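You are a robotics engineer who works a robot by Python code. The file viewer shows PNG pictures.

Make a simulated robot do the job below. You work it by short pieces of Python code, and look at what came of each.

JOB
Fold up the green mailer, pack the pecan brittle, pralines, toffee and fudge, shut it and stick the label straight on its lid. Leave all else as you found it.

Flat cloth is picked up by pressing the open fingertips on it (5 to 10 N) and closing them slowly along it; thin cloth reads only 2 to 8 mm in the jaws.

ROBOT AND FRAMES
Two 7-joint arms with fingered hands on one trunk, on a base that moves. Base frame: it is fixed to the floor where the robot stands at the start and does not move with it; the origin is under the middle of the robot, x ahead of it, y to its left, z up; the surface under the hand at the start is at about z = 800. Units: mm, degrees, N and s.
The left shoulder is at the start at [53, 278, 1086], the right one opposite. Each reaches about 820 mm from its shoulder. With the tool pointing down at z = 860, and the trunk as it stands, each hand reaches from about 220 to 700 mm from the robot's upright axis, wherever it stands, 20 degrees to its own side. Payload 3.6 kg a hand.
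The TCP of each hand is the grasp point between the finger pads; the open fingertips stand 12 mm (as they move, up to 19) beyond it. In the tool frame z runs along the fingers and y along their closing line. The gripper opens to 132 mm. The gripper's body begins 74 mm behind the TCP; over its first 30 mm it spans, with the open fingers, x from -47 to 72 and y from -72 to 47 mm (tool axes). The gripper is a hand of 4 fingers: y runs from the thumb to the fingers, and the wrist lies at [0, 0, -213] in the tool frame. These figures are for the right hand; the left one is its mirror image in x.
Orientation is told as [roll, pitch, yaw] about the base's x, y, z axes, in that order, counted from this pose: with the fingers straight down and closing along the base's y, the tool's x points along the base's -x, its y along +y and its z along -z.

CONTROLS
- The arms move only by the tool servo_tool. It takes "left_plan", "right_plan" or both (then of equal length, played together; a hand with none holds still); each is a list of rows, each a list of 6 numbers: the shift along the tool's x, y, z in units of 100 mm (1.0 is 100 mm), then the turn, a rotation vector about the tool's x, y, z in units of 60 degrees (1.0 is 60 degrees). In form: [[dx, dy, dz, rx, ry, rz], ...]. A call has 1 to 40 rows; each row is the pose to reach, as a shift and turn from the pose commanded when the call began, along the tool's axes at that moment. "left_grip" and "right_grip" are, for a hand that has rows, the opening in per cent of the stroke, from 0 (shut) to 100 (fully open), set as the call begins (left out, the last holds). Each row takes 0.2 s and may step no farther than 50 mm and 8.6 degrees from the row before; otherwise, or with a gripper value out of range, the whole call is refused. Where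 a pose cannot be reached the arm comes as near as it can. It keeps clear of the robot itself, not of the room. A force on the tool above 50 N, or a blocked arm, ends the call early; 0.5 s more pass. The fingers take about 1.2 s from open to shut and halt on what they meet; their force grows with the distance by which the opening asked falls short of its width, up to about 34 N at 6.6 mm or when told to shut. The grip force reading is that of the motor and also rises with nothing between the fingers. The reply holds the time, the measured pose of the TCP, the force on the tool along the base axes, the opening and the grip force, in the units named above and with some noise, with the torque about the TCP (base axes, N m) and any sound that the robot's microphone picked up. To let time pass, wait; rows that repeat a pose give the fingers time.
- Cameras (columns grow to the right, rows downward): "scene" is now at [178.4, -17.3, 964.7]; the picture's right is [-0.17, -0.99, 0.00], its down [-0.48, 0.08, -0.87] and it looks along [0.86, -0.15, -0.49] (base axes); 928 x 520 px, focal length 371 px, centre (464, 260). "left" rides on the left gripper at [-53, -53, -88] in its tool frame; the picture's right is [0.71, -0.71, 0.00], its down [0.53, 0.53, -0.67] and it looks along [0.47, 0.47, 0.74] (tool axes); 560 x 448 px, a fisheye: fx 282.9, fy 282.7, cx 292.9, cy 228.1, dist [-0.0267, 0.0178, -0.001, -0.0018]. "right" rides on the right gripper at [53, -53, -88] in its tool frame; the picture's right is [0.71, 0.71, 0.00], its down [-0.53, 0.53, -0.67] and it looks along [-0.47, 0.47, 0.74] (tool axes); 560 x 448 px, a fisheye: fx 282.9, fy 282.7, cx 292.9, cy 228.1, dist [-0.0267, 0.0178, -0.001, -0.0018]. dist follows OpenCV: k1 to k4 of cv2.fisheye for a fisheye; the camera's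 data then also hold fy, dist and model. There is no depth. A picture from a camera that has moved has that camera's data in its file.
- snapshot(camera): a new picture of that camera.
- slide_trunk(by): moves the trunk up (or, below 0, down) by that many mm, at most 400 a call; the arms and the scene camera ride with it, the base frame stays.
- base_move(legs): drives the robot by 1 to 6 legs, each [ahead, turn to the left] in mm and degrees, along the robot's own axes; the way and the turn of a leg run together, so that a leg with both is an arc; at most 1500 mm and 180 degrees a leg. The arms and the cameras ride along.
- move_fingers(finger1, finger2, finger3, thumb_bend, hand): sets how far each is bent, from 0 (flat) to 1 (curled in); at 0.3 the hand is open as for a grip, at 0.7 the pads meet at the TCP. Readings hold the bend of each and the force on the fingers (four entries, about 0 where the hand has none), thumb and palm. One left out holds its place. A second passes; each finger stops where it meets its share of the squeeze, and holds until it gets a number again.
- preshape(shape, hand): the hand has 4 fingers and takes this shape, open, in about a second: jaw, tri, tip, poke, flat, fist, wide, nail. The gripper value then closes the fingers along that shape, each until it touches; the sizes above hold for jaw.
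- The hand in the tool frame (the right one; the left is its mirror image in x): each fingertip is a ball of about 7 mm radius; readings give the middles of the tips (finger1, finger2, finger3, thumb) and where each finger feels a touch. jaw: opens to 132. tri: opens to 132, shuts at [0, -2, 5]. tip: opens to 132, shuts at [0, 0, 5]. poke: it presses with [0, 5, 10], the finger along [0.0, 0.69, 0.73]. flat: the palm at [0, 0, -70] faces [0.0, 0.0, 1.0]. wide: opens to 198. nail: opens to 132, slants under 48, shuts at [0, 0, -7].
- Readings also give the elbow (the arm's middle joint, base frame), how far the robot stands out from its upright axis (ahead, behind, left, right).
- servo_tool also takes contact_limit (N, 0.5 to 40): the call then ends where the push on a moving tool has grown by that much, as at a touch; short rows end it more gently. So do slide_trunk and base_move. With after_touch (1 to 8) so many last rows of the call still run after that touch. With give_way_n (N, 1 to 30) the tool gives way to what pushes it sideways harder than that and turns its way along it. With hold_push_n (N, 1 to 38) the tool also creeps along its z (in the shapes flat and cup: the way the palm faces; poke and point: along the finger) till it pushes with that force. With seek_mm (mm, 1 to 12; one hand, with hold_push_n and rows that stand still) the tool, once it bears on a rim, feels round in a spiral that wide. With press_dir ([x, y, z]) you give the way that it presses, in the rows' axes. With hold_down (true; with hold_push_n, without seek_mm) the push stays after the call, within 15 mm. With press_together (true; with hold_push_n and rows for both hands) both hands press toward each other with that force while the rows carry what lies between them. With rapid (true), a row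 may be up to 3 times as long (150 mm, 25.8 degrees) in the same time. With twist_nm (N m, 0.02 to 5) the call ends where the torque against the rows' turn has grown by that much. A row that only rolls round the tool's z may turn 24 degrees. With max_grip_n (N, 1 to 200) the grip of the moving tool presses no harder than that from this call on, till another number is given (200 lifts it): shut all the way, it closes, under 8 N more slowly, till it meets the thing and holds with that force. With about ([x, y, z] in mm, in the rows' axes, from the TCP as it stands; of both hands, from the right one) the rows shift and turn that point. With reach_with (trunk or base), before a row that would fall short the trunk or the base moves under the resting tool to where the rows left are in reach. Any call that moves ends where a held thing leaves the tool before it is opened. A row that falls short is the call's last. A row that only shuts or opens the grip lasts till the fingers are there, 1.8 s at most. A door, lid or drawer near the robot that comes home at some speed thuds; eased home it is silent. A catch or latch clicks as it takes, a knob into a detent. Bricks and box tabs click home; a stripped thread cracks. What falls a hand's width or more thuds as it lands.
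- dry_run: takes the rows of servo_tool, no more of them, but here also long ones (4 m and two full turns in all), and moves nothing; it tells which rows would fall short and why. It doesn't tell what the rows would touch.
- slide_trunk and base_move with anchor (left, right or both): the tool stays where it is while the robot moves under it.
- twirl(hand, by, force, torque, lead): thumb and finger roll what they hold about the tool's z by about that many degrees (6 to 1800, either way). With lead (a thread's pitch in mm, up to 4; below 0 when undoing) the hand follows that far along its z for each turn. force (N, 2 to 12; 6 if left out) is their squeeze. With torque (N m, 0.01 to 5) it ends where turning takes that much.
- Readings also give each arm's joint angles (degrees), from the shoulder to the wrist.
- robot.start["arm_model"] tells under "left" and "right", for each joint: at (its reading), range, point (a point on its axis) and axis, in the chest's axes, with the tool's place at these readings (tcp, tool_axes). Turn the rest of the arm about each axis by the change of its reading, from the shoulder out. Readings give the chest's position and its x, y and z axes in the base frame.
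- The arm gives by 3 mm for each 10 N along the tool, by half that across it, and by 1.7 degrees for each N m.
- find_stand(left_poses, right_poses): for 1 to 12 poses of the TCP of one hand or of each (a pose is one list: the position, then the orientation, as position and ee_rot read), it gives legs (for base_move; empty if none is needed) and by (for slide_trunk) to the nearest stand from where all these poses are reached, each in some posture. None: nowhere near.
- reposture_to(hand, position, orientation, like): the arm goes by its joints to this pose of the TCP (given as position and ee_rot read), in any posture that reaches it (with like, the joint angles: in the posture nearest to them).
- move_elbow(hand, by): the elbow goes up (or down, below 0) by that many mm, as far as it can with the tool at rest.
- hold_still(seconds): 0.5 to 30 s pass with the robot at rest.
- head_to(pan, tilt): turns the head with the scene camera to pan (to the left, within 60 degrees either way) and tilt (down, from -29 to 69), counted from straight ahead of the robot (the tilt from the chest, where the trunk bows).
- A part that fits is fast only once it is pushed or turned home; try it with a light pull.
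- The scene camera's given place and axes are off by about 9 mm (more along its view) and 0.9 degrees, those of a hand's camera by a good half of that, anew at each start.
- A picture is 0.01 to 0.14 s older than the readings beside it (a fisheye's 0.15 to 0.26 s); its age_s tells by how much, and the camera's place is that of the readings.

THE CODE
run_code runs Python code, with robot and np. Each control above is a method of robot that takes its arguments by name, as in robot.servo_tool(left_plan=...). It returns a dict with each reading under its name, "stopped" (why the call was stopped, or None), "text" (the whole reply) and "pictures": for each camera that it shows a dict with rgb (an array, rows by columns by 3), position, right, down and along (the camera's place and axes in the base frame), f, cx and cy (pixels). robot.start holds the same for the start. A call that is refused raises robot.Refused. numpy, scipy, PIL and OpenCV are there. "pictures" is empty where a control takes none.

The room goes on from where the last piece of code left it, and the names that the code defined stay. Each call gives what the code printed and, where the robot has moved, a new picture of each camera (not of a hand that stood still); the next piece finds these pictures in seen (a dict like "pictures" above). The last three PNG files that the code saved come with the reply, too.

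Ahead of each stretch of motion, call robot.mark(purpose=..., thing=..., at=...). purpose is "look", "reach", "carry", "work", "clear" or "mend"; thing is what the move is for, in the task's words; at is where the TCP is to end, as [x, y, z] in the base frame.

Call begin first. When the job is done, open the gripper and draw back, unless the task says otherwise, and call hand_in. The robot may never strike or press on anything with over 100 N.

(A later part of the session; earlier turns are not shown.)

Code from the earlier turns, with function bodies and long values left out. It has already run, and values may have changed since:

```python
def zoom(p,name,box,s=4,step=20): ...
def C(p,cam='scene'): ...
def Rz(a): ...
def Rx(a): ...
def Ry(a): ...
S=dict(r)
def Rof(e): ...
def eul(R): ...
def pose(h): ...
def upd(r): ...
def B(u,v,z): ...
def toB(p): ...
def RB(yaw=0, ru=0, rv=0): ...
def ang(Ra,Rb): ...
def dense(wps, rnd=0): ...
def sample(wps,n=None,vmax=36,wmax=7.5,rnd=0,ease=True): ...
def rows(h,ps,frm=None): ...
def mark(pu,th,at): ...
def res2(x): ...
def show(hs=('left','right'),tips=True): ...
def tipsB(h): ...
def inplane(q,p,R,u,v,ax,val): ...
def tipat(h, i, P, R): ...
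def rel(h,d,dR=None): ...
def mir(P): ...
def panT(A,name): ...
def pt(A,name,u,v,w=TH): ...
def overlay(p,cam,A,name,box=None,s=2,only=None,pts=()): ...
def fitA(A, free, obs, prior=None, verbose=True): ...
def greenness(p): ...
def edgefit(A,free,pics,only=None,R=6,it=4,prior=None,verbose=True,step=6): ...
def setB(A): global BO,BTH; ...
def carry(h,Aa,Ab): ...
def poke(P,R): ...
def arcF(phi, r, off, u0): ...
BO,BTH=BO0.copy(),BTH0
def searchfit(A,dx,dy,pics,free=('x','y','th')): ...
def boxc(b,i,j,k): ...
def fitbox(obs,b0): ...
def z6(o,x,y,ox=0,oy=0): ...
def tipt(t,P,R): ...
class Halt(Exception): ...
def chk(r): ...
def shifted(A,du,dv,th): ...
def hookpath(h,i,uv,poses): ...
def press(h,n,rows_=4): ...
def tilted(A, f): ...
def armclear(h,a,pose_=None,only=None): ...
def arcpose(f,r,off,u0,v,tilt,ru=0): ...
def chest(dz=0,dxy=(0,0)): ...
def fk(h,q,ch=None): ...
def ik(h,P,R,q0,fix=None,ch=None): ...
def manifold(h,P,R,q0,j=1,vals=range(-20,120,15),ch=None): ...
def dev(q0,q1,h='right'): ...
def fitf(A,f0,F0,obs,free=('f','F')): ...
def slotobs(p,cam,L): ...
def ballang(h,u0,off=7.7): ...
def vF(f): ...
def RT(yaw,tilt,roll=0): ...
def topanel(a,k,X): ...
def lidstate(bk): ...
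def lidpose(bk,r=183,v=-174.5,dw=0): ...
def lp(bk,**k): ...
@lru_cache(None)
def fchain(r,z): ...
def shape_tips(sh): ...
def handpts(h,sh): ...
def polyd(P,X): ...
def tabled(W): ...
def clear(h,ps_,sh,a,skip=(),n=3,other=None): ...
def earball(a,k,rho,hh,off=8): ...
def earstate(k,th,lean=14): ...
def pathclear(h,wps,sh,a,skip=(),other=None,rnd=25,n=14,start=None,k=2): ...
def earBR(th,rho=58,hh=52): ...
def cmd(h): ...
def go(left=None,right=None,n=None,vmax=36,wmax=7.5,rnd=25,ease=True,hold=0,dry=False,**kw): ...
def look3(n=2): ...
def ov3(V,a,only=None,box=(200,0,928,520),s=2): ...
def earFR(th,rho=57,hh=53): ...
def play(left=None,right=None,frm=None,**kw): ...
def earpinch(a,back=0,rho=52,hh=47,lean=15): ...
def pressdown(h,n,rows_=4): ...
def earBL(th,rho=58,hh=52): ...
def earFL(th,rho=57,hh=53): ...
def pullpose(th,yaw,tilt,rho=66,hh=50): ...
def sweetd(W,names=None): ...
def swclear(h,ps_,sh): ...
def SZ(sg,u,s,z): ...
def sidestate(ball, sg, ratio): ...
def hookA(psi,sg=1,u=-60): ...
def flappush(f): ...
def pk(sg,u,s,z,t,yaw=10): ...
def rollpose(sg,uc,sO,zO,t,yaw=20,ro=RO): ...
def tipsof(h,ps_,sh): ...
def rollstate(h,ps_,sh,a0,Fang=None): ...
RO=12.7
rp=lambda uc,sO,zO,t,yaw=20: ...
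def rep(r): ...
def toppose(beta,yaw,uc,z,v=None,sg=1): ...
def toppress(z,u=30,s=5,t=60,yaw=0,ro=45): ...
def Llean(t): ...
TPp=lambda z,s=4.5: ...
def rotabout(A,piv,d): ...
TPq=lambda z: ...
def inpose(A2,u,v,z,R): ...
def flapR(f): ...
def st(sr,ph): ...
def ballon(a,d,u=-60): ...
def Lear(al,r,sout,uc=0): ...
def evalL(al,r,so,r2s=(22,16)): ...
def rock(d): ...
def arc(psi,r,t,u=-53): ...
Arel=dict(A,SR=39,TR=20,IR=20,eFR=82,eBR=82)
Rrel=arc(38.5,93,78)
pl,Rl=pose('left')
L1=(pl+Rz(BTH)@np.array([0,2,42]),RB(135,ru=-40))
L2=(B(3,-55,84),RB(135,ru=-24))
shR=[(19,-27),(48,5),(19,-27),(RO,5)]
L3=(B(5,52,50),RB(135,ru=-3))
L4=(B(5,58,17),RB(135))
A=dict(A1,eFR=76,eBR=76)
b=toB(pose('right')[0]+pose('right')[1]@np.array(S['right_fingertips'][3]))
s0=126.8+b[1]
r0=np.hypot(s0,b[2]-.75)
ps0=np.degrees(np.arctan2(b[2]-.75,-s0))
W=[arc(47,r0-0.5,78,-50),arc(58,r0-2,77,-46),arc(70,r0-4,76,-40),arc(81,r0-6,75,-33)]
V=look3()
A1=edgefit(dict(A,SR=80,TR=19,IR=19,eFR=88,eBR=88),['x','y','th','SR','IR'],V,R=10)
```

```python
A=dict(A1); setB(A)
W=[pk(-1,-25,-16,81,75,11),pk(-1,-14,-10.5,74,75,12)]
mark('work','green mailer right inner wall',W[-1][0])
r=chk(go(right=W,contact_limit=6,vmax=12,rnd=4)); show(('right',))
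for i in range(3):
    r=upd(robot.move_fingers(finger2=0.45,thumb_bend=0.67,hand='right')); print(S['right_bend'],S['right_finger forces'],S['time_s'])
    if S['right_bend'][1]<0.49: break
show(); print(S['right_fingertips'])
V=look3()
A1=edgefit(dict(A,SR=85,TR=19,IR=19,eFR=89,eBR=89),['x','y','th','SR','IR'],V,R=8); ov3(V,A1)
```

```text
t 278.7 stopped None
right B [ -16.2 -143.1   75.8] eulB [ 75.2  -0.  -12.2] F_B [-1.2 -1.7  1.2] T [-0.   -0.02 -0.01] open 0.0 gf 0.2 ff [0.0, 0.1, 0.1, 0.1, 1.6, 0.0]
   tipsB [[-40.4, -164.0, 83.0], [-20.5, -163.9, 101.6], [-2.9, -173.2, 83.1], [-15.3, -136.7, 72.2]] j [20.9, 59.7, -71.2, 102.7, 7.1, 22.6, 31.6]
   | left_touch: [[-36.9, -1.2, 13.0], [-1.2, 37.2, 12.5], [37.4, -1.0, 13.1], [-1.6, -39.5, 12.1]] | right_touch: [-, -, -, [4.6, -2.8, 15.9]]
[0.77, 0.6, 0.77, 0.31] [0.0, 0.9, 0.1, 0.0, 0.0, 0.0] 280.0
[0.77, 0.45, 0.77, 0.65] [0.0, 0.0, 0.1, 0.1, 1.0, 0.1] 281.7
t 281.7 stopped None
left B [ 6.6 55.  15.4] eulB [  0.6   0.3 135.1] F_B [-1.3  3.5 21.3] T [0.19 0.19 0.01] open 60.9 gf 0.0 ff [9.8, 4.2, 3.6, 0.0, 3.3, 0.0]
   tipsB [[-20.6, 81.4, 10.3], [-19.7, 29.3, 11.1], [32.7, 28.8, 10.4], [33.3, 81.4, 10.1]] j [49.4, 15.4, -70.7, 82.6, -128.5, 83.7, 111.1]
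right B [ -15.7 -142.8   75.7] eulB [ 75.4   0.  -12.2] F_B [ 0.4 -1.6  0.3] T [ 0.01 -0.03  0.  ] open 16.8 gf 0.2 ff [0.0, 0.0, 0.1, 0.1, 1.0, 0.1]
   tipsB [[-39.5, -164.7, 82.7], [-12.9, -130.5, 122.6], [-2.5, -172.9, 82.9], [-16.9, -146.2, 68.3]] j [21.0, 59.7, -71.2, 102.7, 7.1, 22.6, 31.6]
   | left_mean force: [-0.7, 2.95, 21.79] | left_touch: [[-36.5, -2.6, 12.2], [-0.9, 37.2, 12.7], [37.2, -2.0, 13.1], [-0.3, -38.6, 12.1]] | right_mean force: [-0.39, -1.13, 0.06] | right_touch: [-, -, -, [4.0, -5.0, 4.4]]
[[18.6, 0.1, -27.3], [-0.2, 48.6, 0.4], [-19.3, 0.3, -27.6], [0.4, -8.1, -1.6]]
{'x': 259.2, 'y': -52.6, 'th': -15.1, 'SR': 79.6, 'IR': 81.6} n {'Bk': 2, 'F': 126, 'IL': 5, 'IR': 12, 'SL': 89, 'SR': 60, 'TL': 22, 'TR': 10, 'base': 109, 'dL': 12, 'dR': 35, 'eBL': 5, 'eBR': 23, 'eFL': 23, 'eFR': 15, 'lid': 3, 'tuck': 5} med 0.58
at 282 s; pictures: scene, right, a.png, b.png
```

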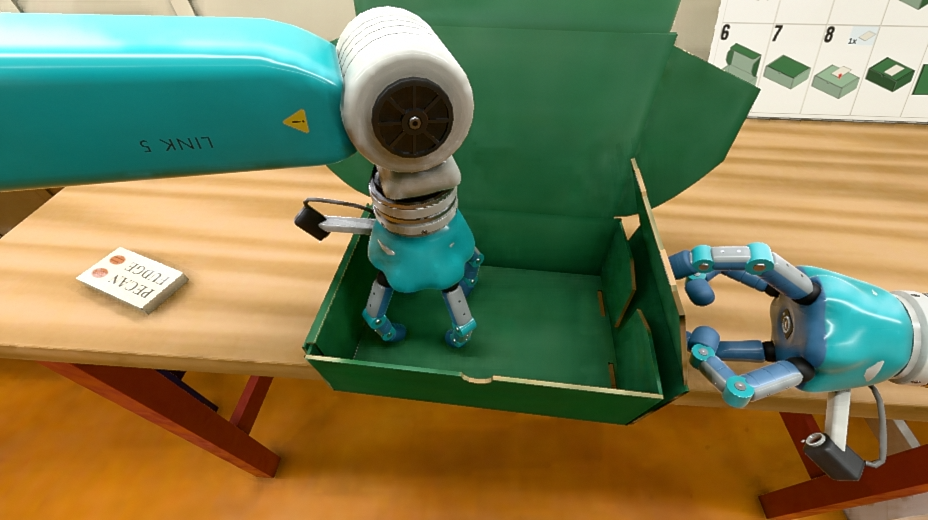

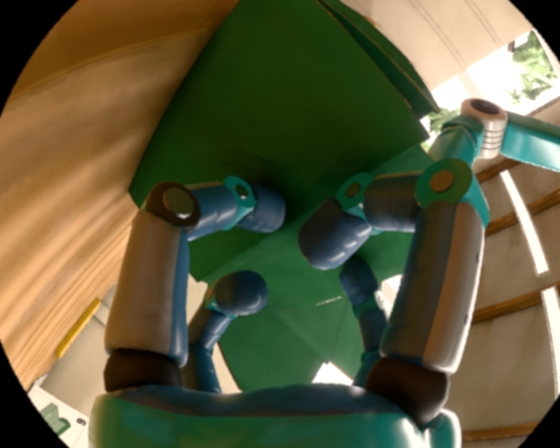

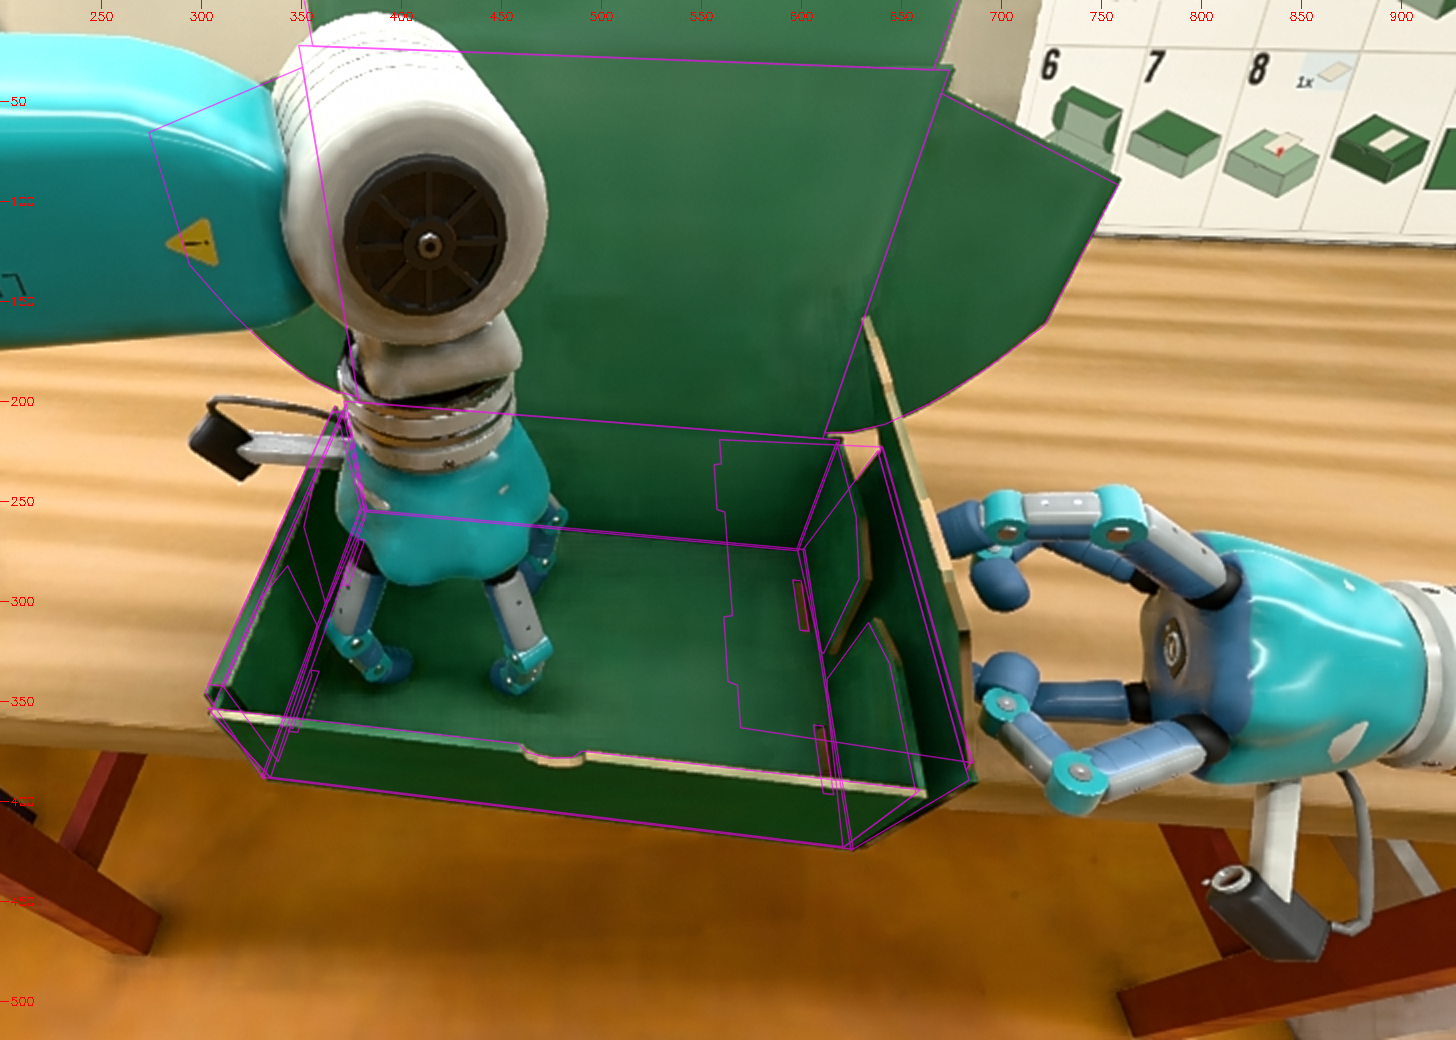

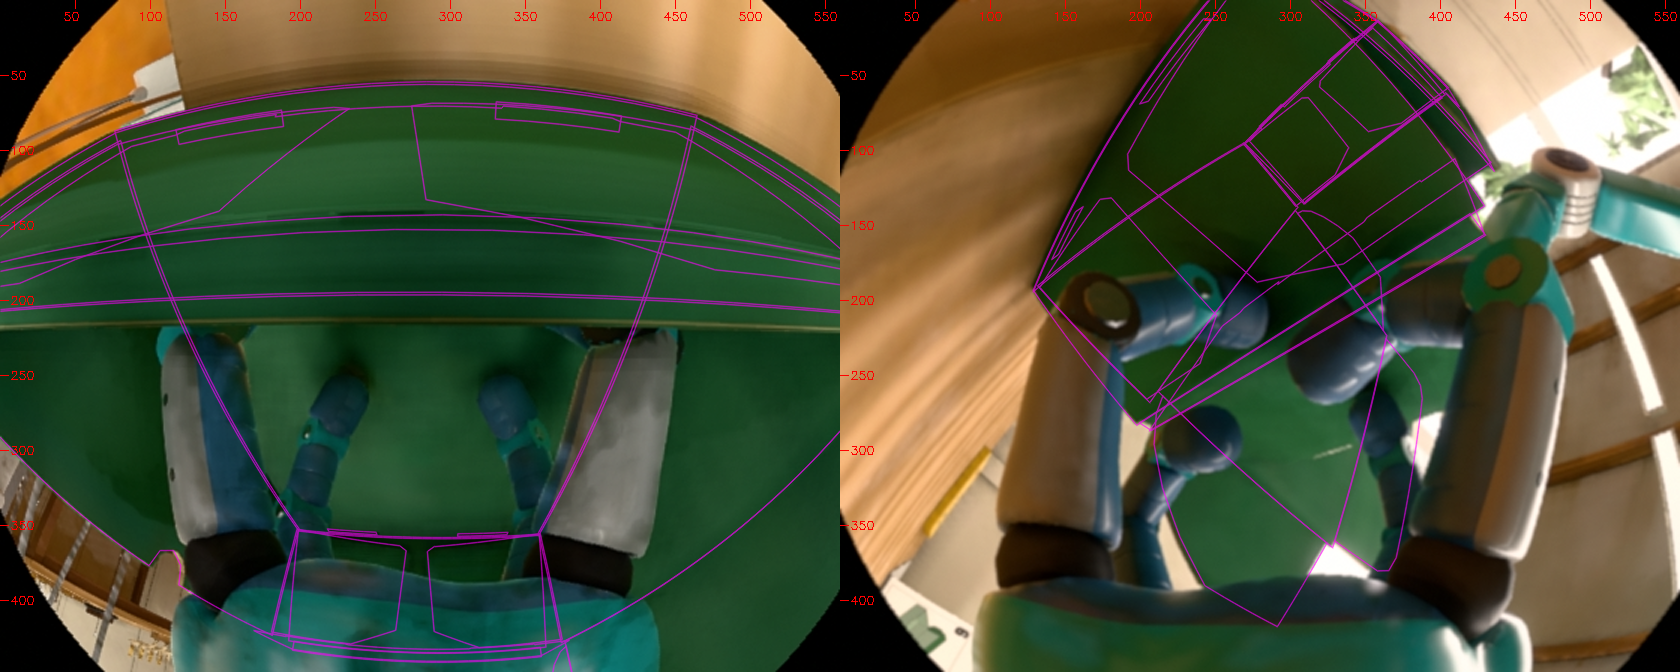

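```python
A=dict(A1,IR=18,TR=18); setB(A)
O=np.array([0.3,-8.1,-1.6]); shR=[(19,-27.4),(48.6,0.4),(19,-27.4),(8.1,-1.6)]
def rollR(t,u,sO,zO,yaw): return tipt(O,SZ(-1,u,sO,zO),RT(-yaw,t))
q=np.array(S['right_joint angles'])
WR=[]
for t,u,sO,zO,yaw in((68,-15,-11,68,11),(55,-13,-9,68,10),(40,-11,-8.5,69,8),(25,-9,-8.5,70,7),(10,-7,-8.5,71,6),(-3,-6,-8.5,71,5),(-12,-5,-8.5,71,5)):
    P_=rollR(t,u,sO,zO,yaw); WR.append(P_); a=rollstate('right',P_,shR,dict(A,eFR=90,eBR=90))
    q,e=ik('right',P_[0],P_[1],q)
    print(t,round(a['TR']*2),clear('right',P_,shR,a,skip=[('tip1','IR'),('f1','IR'),('tip3','SR'),('tip3','eFR'),('tip3','eBR'),('f3','SR'),('f3','eFR'),('f3','eBR')],n=3),[x[0] for x in clear('right',P_,shR,a,n=20,other=('left',pose('left'),45)) if x[1] in('other','lid','dR')],q.round(0),round(e),toB(fk('right',q)[2][3]).round(0))
print(go(right=WR,dry=True))
```

```text
68 28 [(7.6, 'TR', 'tip3'), (10.8, 'SR', 'f0l2'), (12.2, 'IR', 'f0l2')] [47.3, 71.4, 120.9] [ 28.  61. -78. 107.   7.  13.  35.] 0 [-151. -538.  326.]
55 50 [(6.2, 'TR', 'tip3'), (7.1, 'SR', 'f0l2'), (8.3, 'IR', 'f0l2')] [39.3, 64.0, 107.8] [ 45.  63. -93. 113.  12.  -1.  39.] 0 [-100. -524.  372.]
40 70 [(5.1, 'TR', 'tip3'), (5.7, 'SR', 'f0l2'), (5.9, 'IR', 'f0l2')] [31.9, 54.0, 96.2] [  67.   58. -111.  117.   25.  -14.   39.] 0 [ -41. -479.  429.]
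25 89 [(3.7, 'IR', 'f0l2'), (3.7, 'TR', 'f0l2'), (4.7, 'SR', 'f0l2')] [28.2, 45.0, 83.9] [  81.   49. -120.  117.   44.  -24.   35.] 0 [  -3. -418.  472.]
10 106 [(1.8, 'IR', 'f0l2'), (1.8, 'TR', 'f0l2'), (4.2, 'SR', 'f0l2')] [26.2, 36.1, 74.7] [  90.   38. -124.  114.   65.  -33.   28.] 0 [  16. -351.  500.]
-3 121 [(-0.3, 'IR', 'f0l2'), (-0.3, 'TR', 'f0l2'), (3.0, 'SR', 'f2l2')] [25.2, 30.1, 61.2] [  93.   30. -123.  108.   80.  -44.   20.] 0 [  20. -302.  502.]
-12 130 [(-1.7, 'IR', 'f0l2'), (-1.7, 'TR', 'f0l2'), (1.0, 'SR', 'f2l2')] [24.1, 26.7, 28.3] [  93.   24. -123.  102.   89.  -52.   16.] 0 [  19. -271.  496.]
every row is in reach
right fingertips at the last pose, as now bent (base frame): [[207.0, -163.0, 896.0], [239.0, -130.0, 859.0], [242.0, -176.0, 896.0], [217.0, -190.0, 875.0]]
at 282 s; pictures: scene
```

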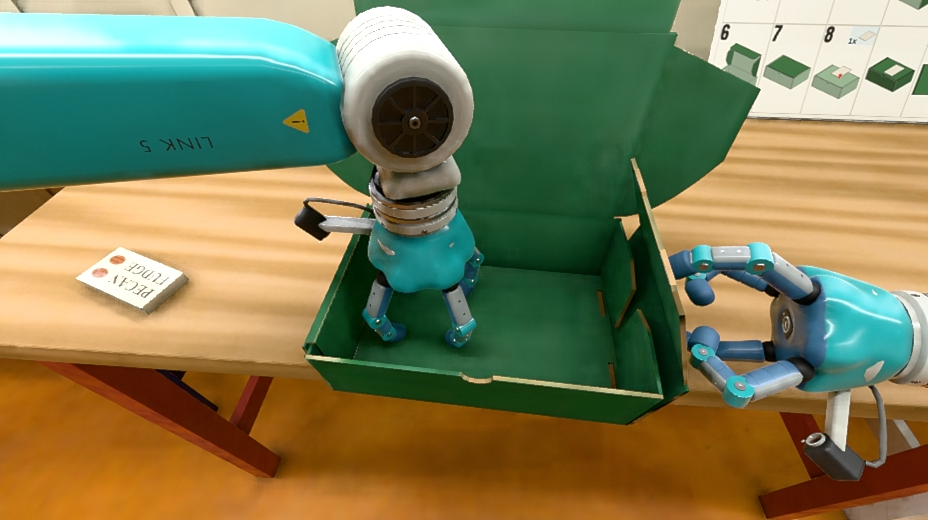

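```python
mark('work','green mailer right inner wall',WR[-1][0])
r=go(right=WR,contact_limit=9,rnd=0,wmax=6); show(); print(S['right_bend'])
V=look3()
A1=edgefit(dict(A,SR=90,TR=64,IR=64,eFR=90,eBR=90),['x','y','th','SR','IR'],V,R=6,prior={'IR':3}); ov3(V,A1)
```

```text
t 285.9 stopped None
left B [ 6.3 54.3 15.5] eulB [  0.6   0.4 135.4] F_B [-1.2  3.2 20.8] T [0.12 0.13 0.01] open 60.0 gf 0.1 ff [10.7, 2.4, 7.6, 0.1, 0.4, 0.0]
   tipsB [[-21.0, 80.7, 10.3], [-18.8, 28.2, 11.0], [32.5, 28.3, 10.6], [31.1, 79.3, 10.1]] j [49.6, 15.7, -70.4, 83.4, -128.3, 84.1, 111.4]
right B [  -1.9 -130.3   71.9] eulB [-12.7   0.1  -4.9] F_B [ 0.1 -2.   3.6] T [ 0.18 -0.06  0.06] open 13.4 gf 3.4 ff [0.0, 3.0, 0.0, 0.0, 3.7, 0.0]
   tipsB [[-19.8, -122.7, 98.5], [2.5, -84.8, 61.4], [18.0, -125.7, 98.7], [-2.6, -132.7, 78.9]] j [101.5, 19.5, -130.6, 103.0, 96.9, -43.7, 14.8]
   | left_touch: [[-37.4, -1.7, 12.1], [-0.8, 37.2, 12.9], [37.0, -2.2, 13.1], [-3.2, -39.0, 12.2]] | right_touch: [-, [-3.8, 47.8, 6.5], -, [-0.4, 0.6, -6.8]]
[0.77, 0.46, 0.77, 0.82]
{'x': 258.4, 'y': -54.3, 'th': -14.9, 'SR': 90.6, 'IR': 67.4} n {'Bk': 3, 'F': 107, 'IL': 13, 'IR': 2, 'SL': 83, 'SR': 57, 'TL': 30, 'TR': 9, 'base': 87, 'dL': 10, 'dR': 9, 'eBL': 6, 'eBR': 2, 'eFL': 17, 'eFR': 19, 'lid': 1, 'tuck': 1} med 0.8
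at 286 s; pictures: scene, right, a.png, b.png
```

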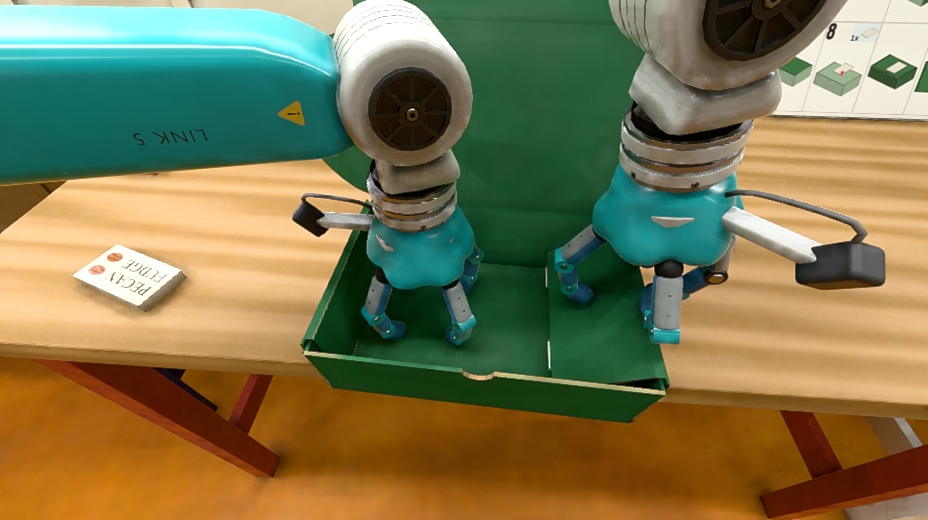

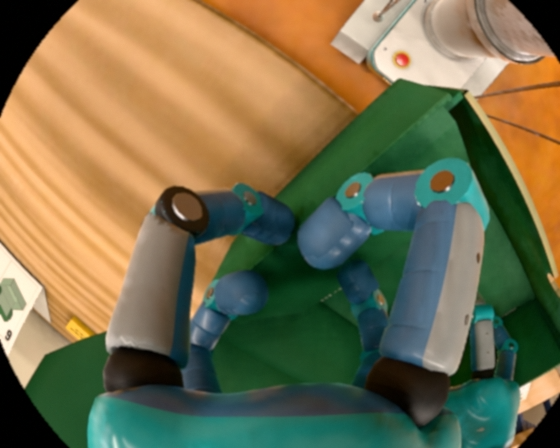

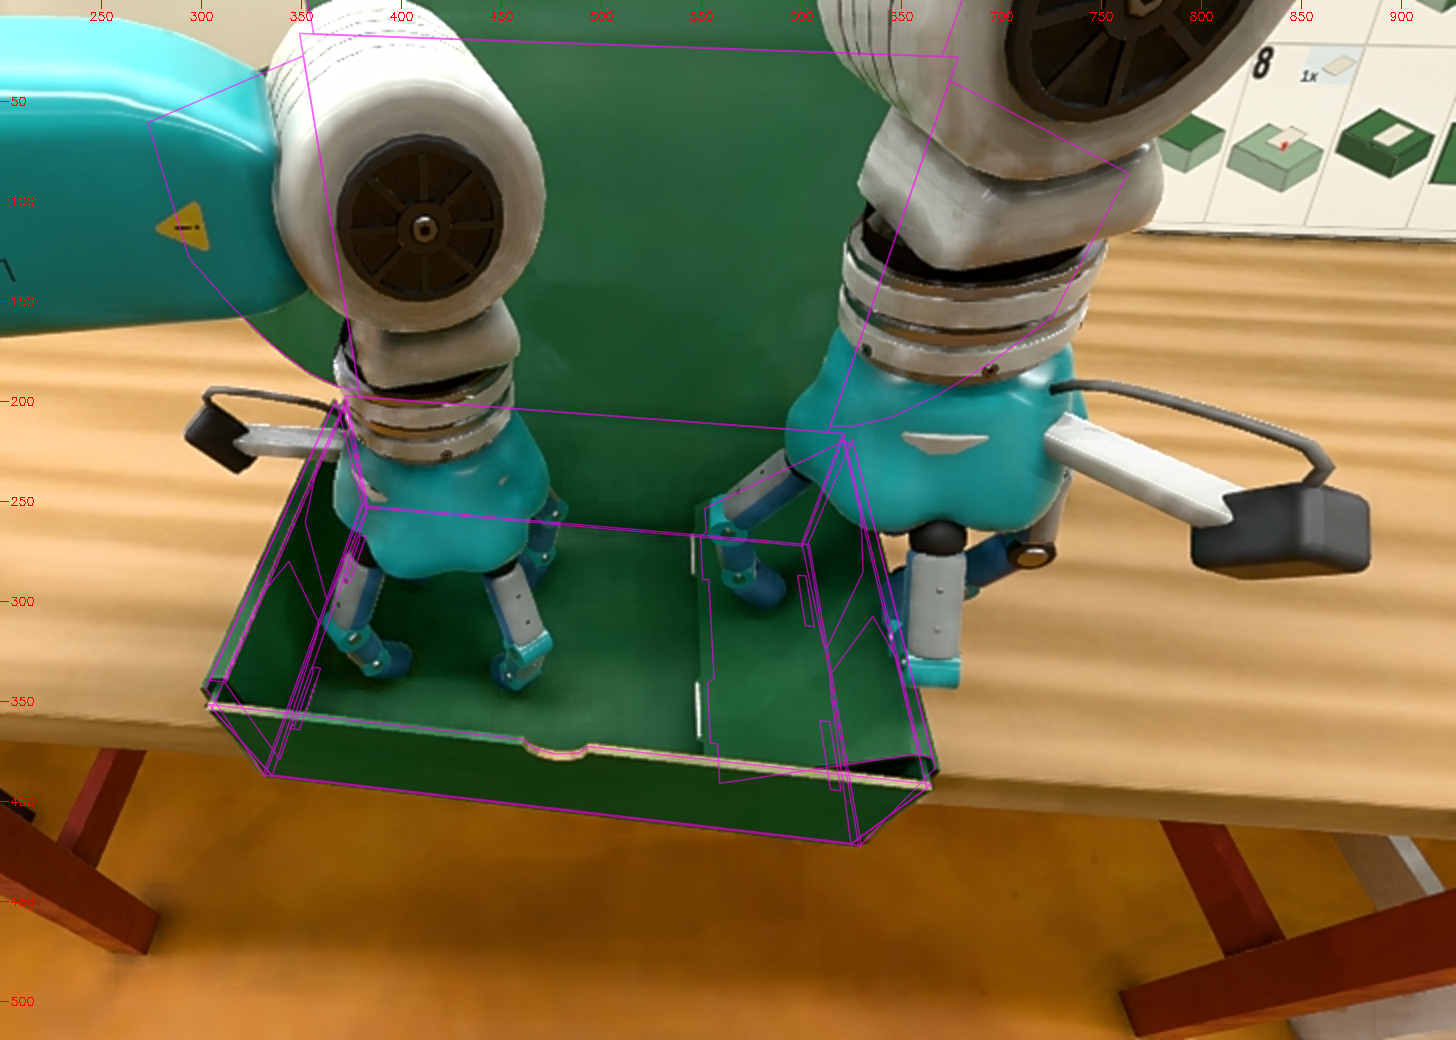

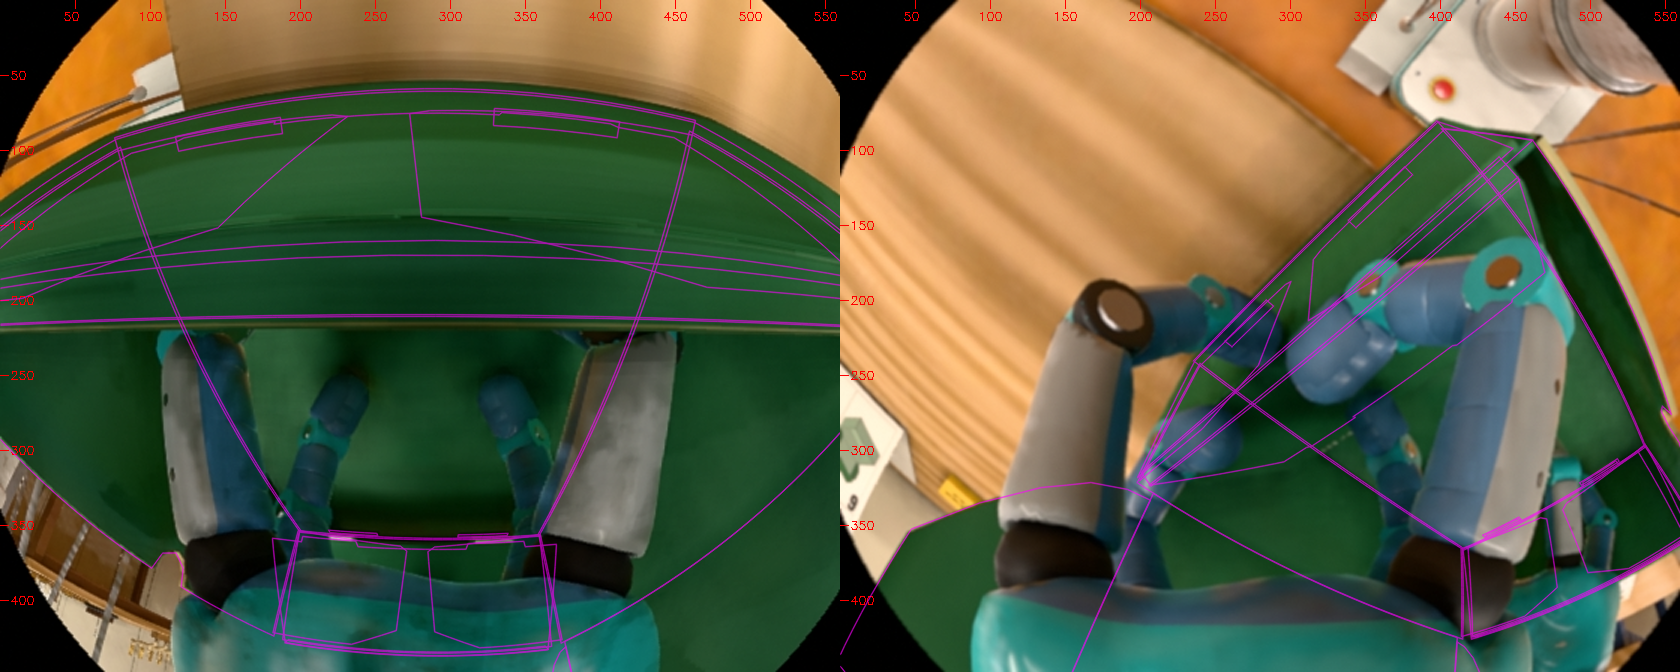

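```python
p,R=pose('right'); ft=np.array(S['right_fingertips']); print(ft, S['right_touch'])
for i,t in((1,[-3.8,47.8,6.5]),(3,[-0.4,0.6,-6.8])):
    print(toB(p+R@np.array(t)).round(1), (Rz(-BTH)@R@(np.array(t)-ft[i])).round(1))
zoom(V[1][0],'a.png',(150,120,450,360),s=4)
zoom(V[0][0],'b.png',(520,200,760,430),s=4)
```

```text
[[ 18.6   0.1 -27.3]
 [ -0.4  46.9   0.2]
 [-19.3   0.3 -27.6]
 [  0.6  -3.9  -6.3]] [None, [-3.8, 47.8, 6.5], None, [-0.4, 0.6, -6.8]]
[  5.8 -85.6  55. ] [ 3.3 -0.8 -6.3]
[  -1.3 -128.3   78.4] [ 1.4  4.4 -0.5]
at 286 s; pictures: a.png, b.png
```

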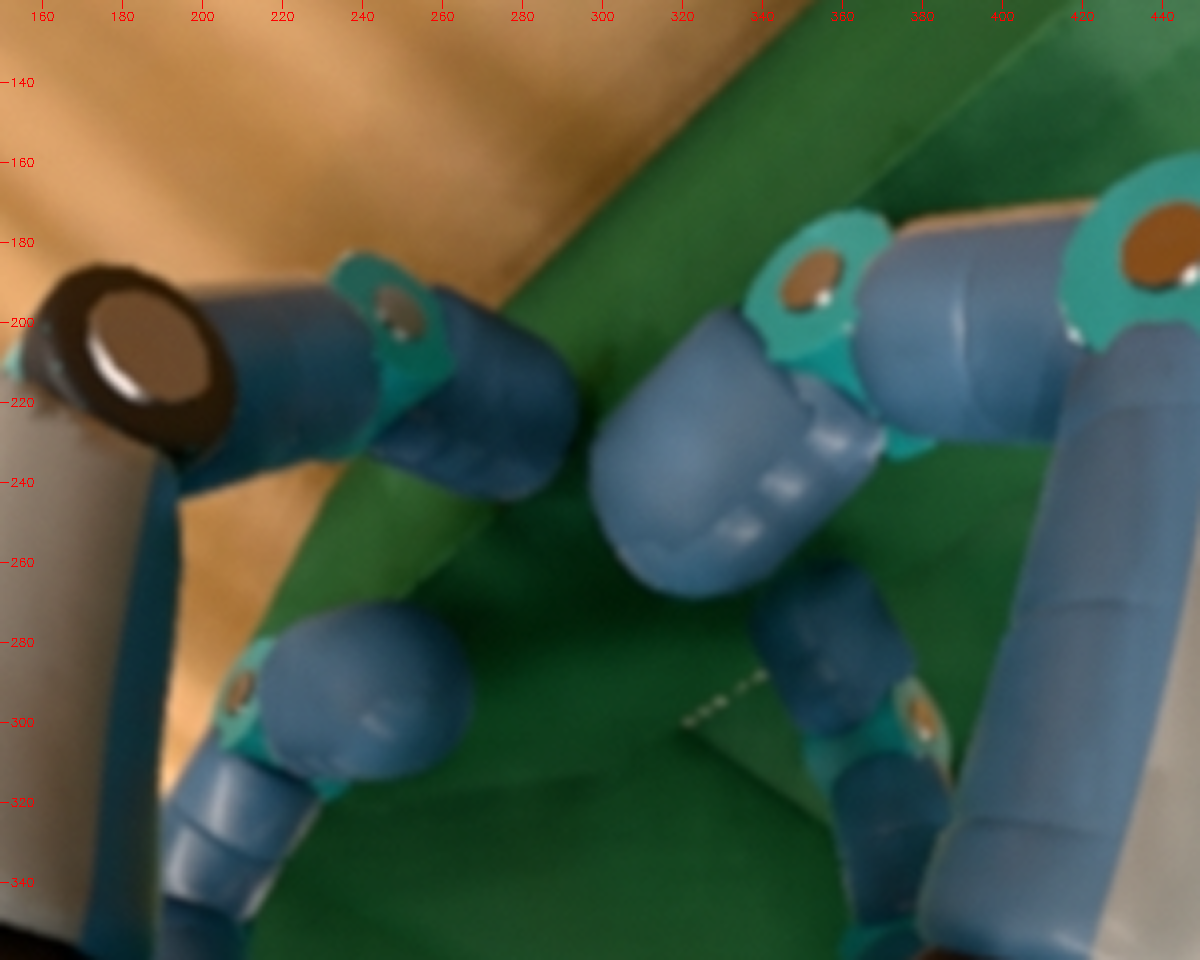

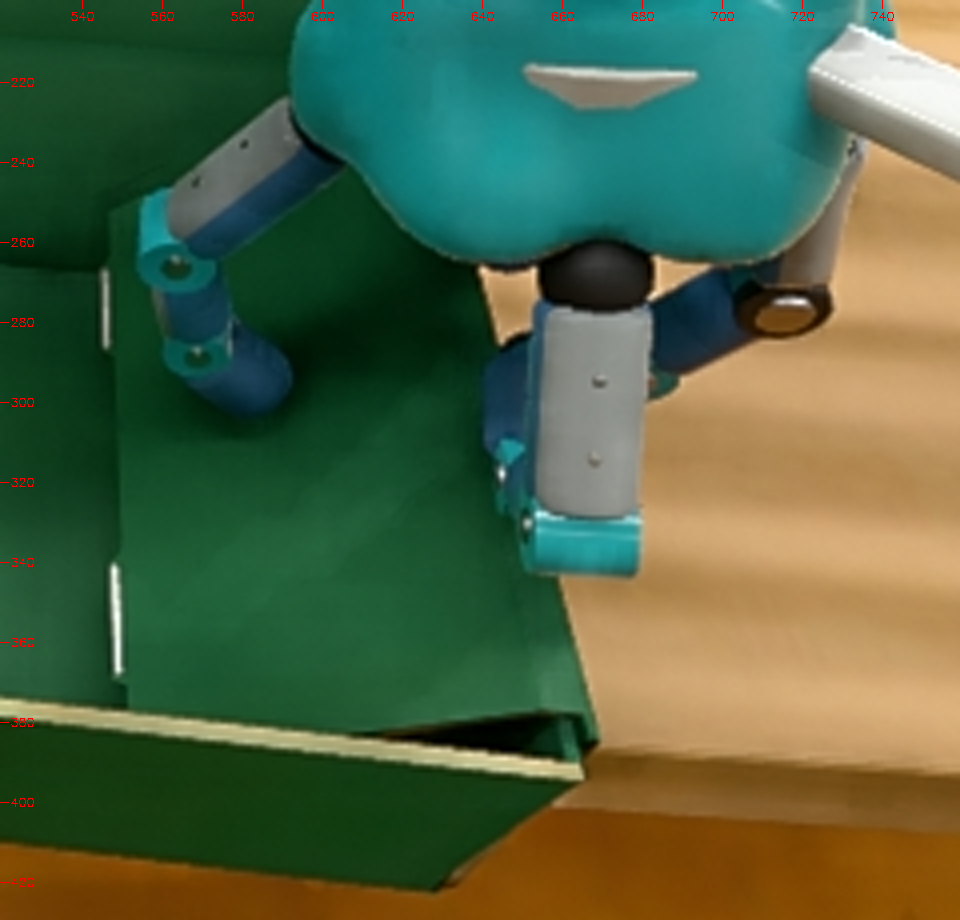

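```python
A=dict(A1); setB(A)
mark('work','green mailer right inner wall',pose('right')[0])
prev=None
for i in range(4):
    r=upd(robot.move_fingers(finger2=0.76,hand='right')); p,R=pose('right'); ft=np.array(S['right_fingertips'])
    t1,t3=toB(p+R@ft[1]),toB(p+R@ft[3])
    print(S['time_s'],S['right_bend'],S['right_finger forces'],'f2 s,z',round(126.8+t1[1],1),t1[2].round(1),'th',round(126.8+t3[1],1),t3[2].round(1),rep(r))
    if t3[2]>83.5 or 126.8+t1[1]<17 or (prev is not None and abs(t1[1]-prev)<1.2): break
    prev=t1[1]
show()
V=look3(); ov3(V,dict(A,TR=80,IR=90))
```

```text
287.1 [0.77, 0.49, 0.77, 0.7] [0.2, 3.1, 0.0, 0.1, 0.1, 0.0] f2 s,z 41.8 58.5 th -7.0 70.1 []
288.0 [0.77, 0.51, 0.77, 0.7] [0.0, 3.4, 0.0, 0.0, 0.0, 0.0] f2 s,z 37.0 55.7 th -6.7 70.0 []
289.1 [0.77, 0.54, 0.77, 0.7] [0.1, 3.7, 0.1, 0.1, 0.1, 0.1] f2 s,z 33.2 55.4 th -4.7 69.5 []
290.0 [0.77, 0.56, 0.77, 0.7] [0.0, 4.4, 0.0, 0.0, 0.3, 0.1] f2 s,z 28.8 55.9 th -4.5 69.6 []
t 290.0 stopped None
left B [ 6.9 55.9 15.6] eulB [  0.6   0.  135.1] F_B [-2.6  2.  21.5] T [ 0.18  0.14 -0.02] open 59.8 gf 0.1 ff [13.5, 0.9, 7.9, 0.0, 0.0, 0.0]
   tipsB [[-20.3, 82.5, 10.7], [-18.3, 29.9, 11.1], [33.0, 29.8, 10.4], [31.8, 80.8, 10.2]] j [49.7, 15.5, -70.4, 83.1, -128.2, 84.4, 111.3]
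right B [  -2.1 -122.8   70.6] eulB [-12.5   0.2  -5. ] F_B [0.5 4.4 1. ] T [ 0.09 -0.02  0.01] open 21.6 gf 2.6 ff [0.0, 4.4, 0.0, 0.0, 0.3, 0.1]
   tipsB [[-20.0, -115.2, 97.3], [0.1, -98.0, 55.9], [17.8, -118.2, 97.4], [-3.0, -131.3, 69.6]] j [101.3, 19.2, -130.3, 102.7, 97.0, -43.6, 14.6]
   | left_mean force: [-1.3, 2.58, 22.01] | left_touch: [[-36.9, -1.7, 13.4], [0.7, 37.0, 12.7], [37.8, -2.3, 13.7], -] | right_mean force: [1.76, 3.84, 0.51] | right_touch: [-, [-0.9, 25.3, 13.0], -, -]
at 290 s; pictures: scene, right, a.png, b.png
```

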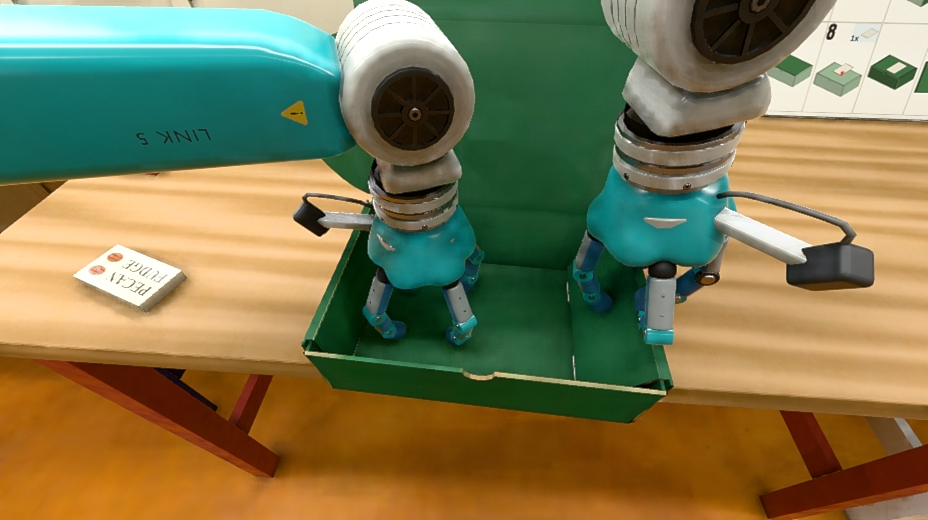

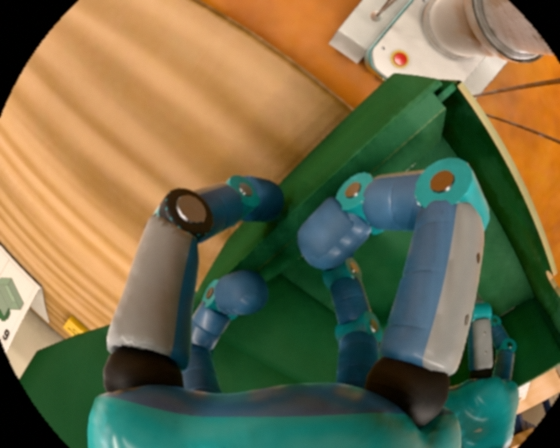

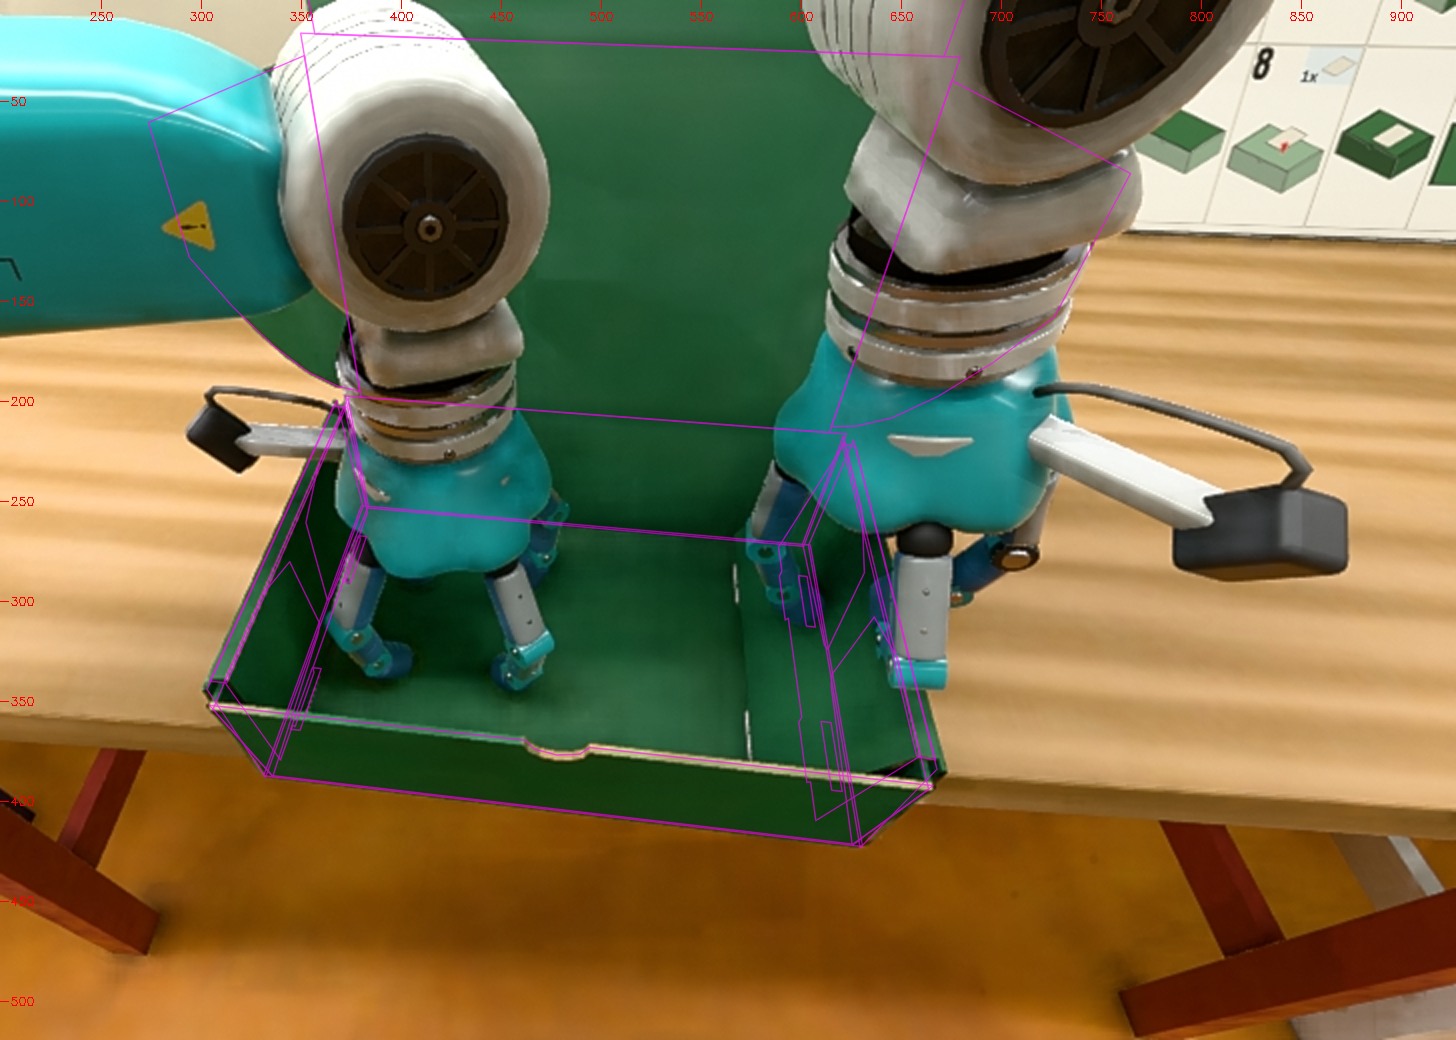

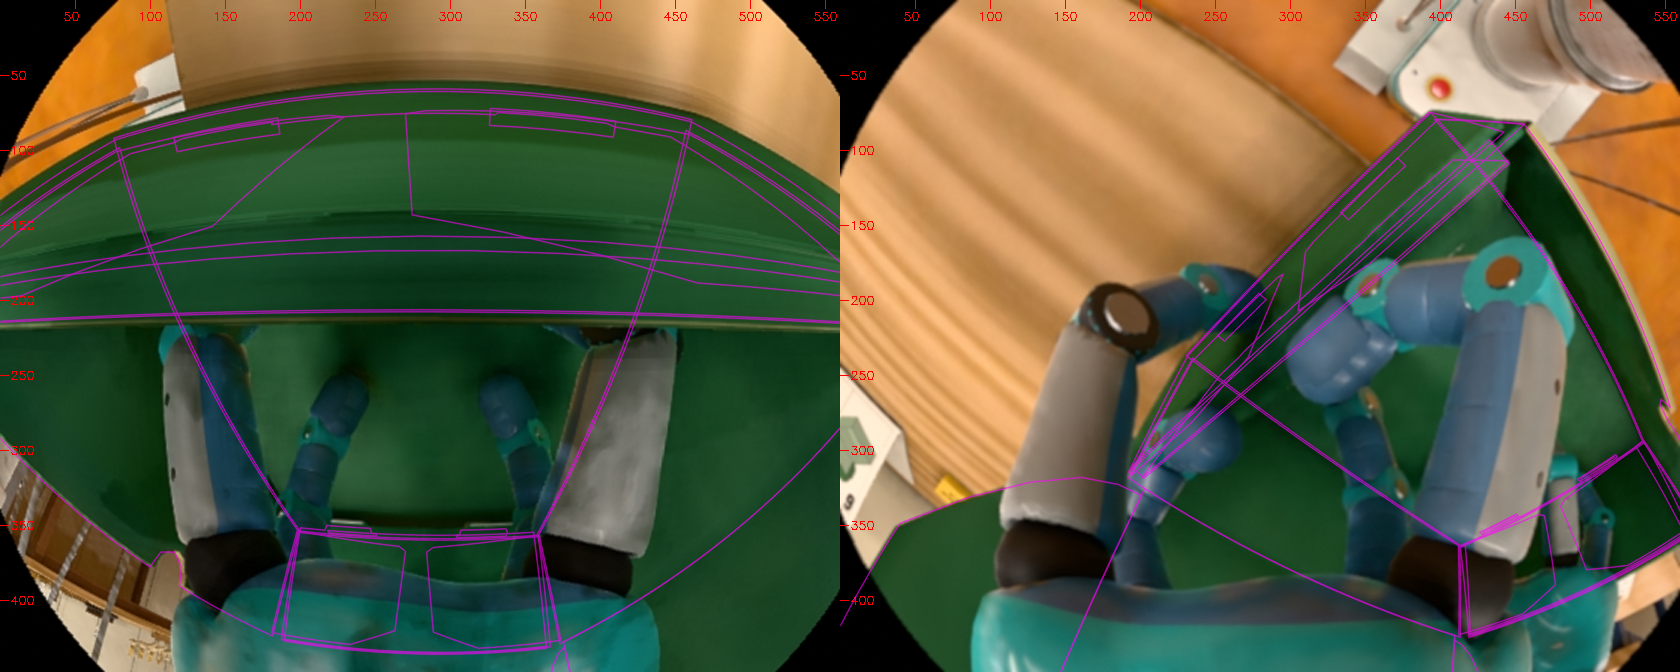

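```python
prev=None
for i in range(5):
    r=upd(robot.move_fingers(finger2=0.78,hand='right')); p,R=pose('right'); ft=np.array(S['right_fingertips'])
    t1,t3=toB(p+R@ft[1]),toB(p+R@ft[3])
    print(S['time_s'],S['right_bend'],S['right_finger forces'],'f2 s,z',round(126.8+t1[1],1),t1[2].round(1),'th',round(126.8+t3[1],1),t3[2].round(1),(Rz(-BTH)@np.array(S['right_wrist_force'])).round(1),rep(r))
    if t3[2]>83.5 or 126.8+t1[1]<15 or (prev is not None and abs(t1[1]-prev)<1.0) or any('heard' in l for l in rep(r)): break
    prev=t1[1]
show()
V=look3(); ov3(V,dict(A,TR=80,IR=97))
```

```text
291.4 [0.77, 0.57, 0.77, 0.67] [0.1, 6.8, 0.0, 0.0, 8.6, 0.0] f2 s,z 21.5 54.2 th -4.8 74.4 [ 0.4 -1.5 -0.3] []
292.5 [0.77, 0.6, 0.77, 0.67] [0.1, 11.3, 0.1, 0.0, 9.2, 0.0] f2 s,z 19.9 56.8 th -4.0 72.2 [ 0.8  2.2 -0.3] []
293.4 [0.77, 0.6, 0.77, 0.67] [0.0, 10.6, 0.0, 0.0, 9.4, 0.1] f2 s,z 19.5 57.7 th -3.7 71.5 [ 1.4  1.5 -0.6] []
t 293.4 stopped None
left B [ 7.1 56.1 15.8] eulB [  0.5   0.  135.1] F_B [-2.2  2.9 21.9] T [0.19 0.3  0.  ] open 59.5 gf 0.1 ff [14.5, 1.5, 6.1, 0.0, 0.0, 0.0]
   tipsB [[-20.1, 82.6, 10.9], [-18.1, 30.1, 11.2], [33.2, 29.6, 10.4], [32.0, 80.9, 10.5]] j [49.7, 15.5, -70.5, 83.1, -128.2, 84.4, 111.4]
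right B [  -3.1 -125.5   70.3] eulB [-12.2   0.3  -5. ] F_B [ 1.4  1.5 -0.6] T [ 0.23 -0.03  0.04] open 17.9 gf 9.8 ff [0.0, 10.6, 0.0, 0.0, 9.4, 0.1]
   tipsB [[-21.0, -118.1, 97.1], [-1.6, -107.3, 57.7], [16.8, -121.1, 97.1], [-3.2, -130.5, 71.5]] j [101.1, 19.4, -130.4, 102.8, 96.8, -43.4, 14.6]
   | left_mean force: [-1.17, 2.52, 22.18] | left_touch: [[-37.1, -1.5, 12.6], [0.4, 36.0, 12.4], [36.5, -2.2, 12.3], -] | right_mean force: [1.72, 1.63, 0.37] | right_touch: [-, [-0.1, 17.2, 11.1], -, [0.0, -1.8, -1.7]]
at 293 s; pictures: scene, right, a.png, b.png
```

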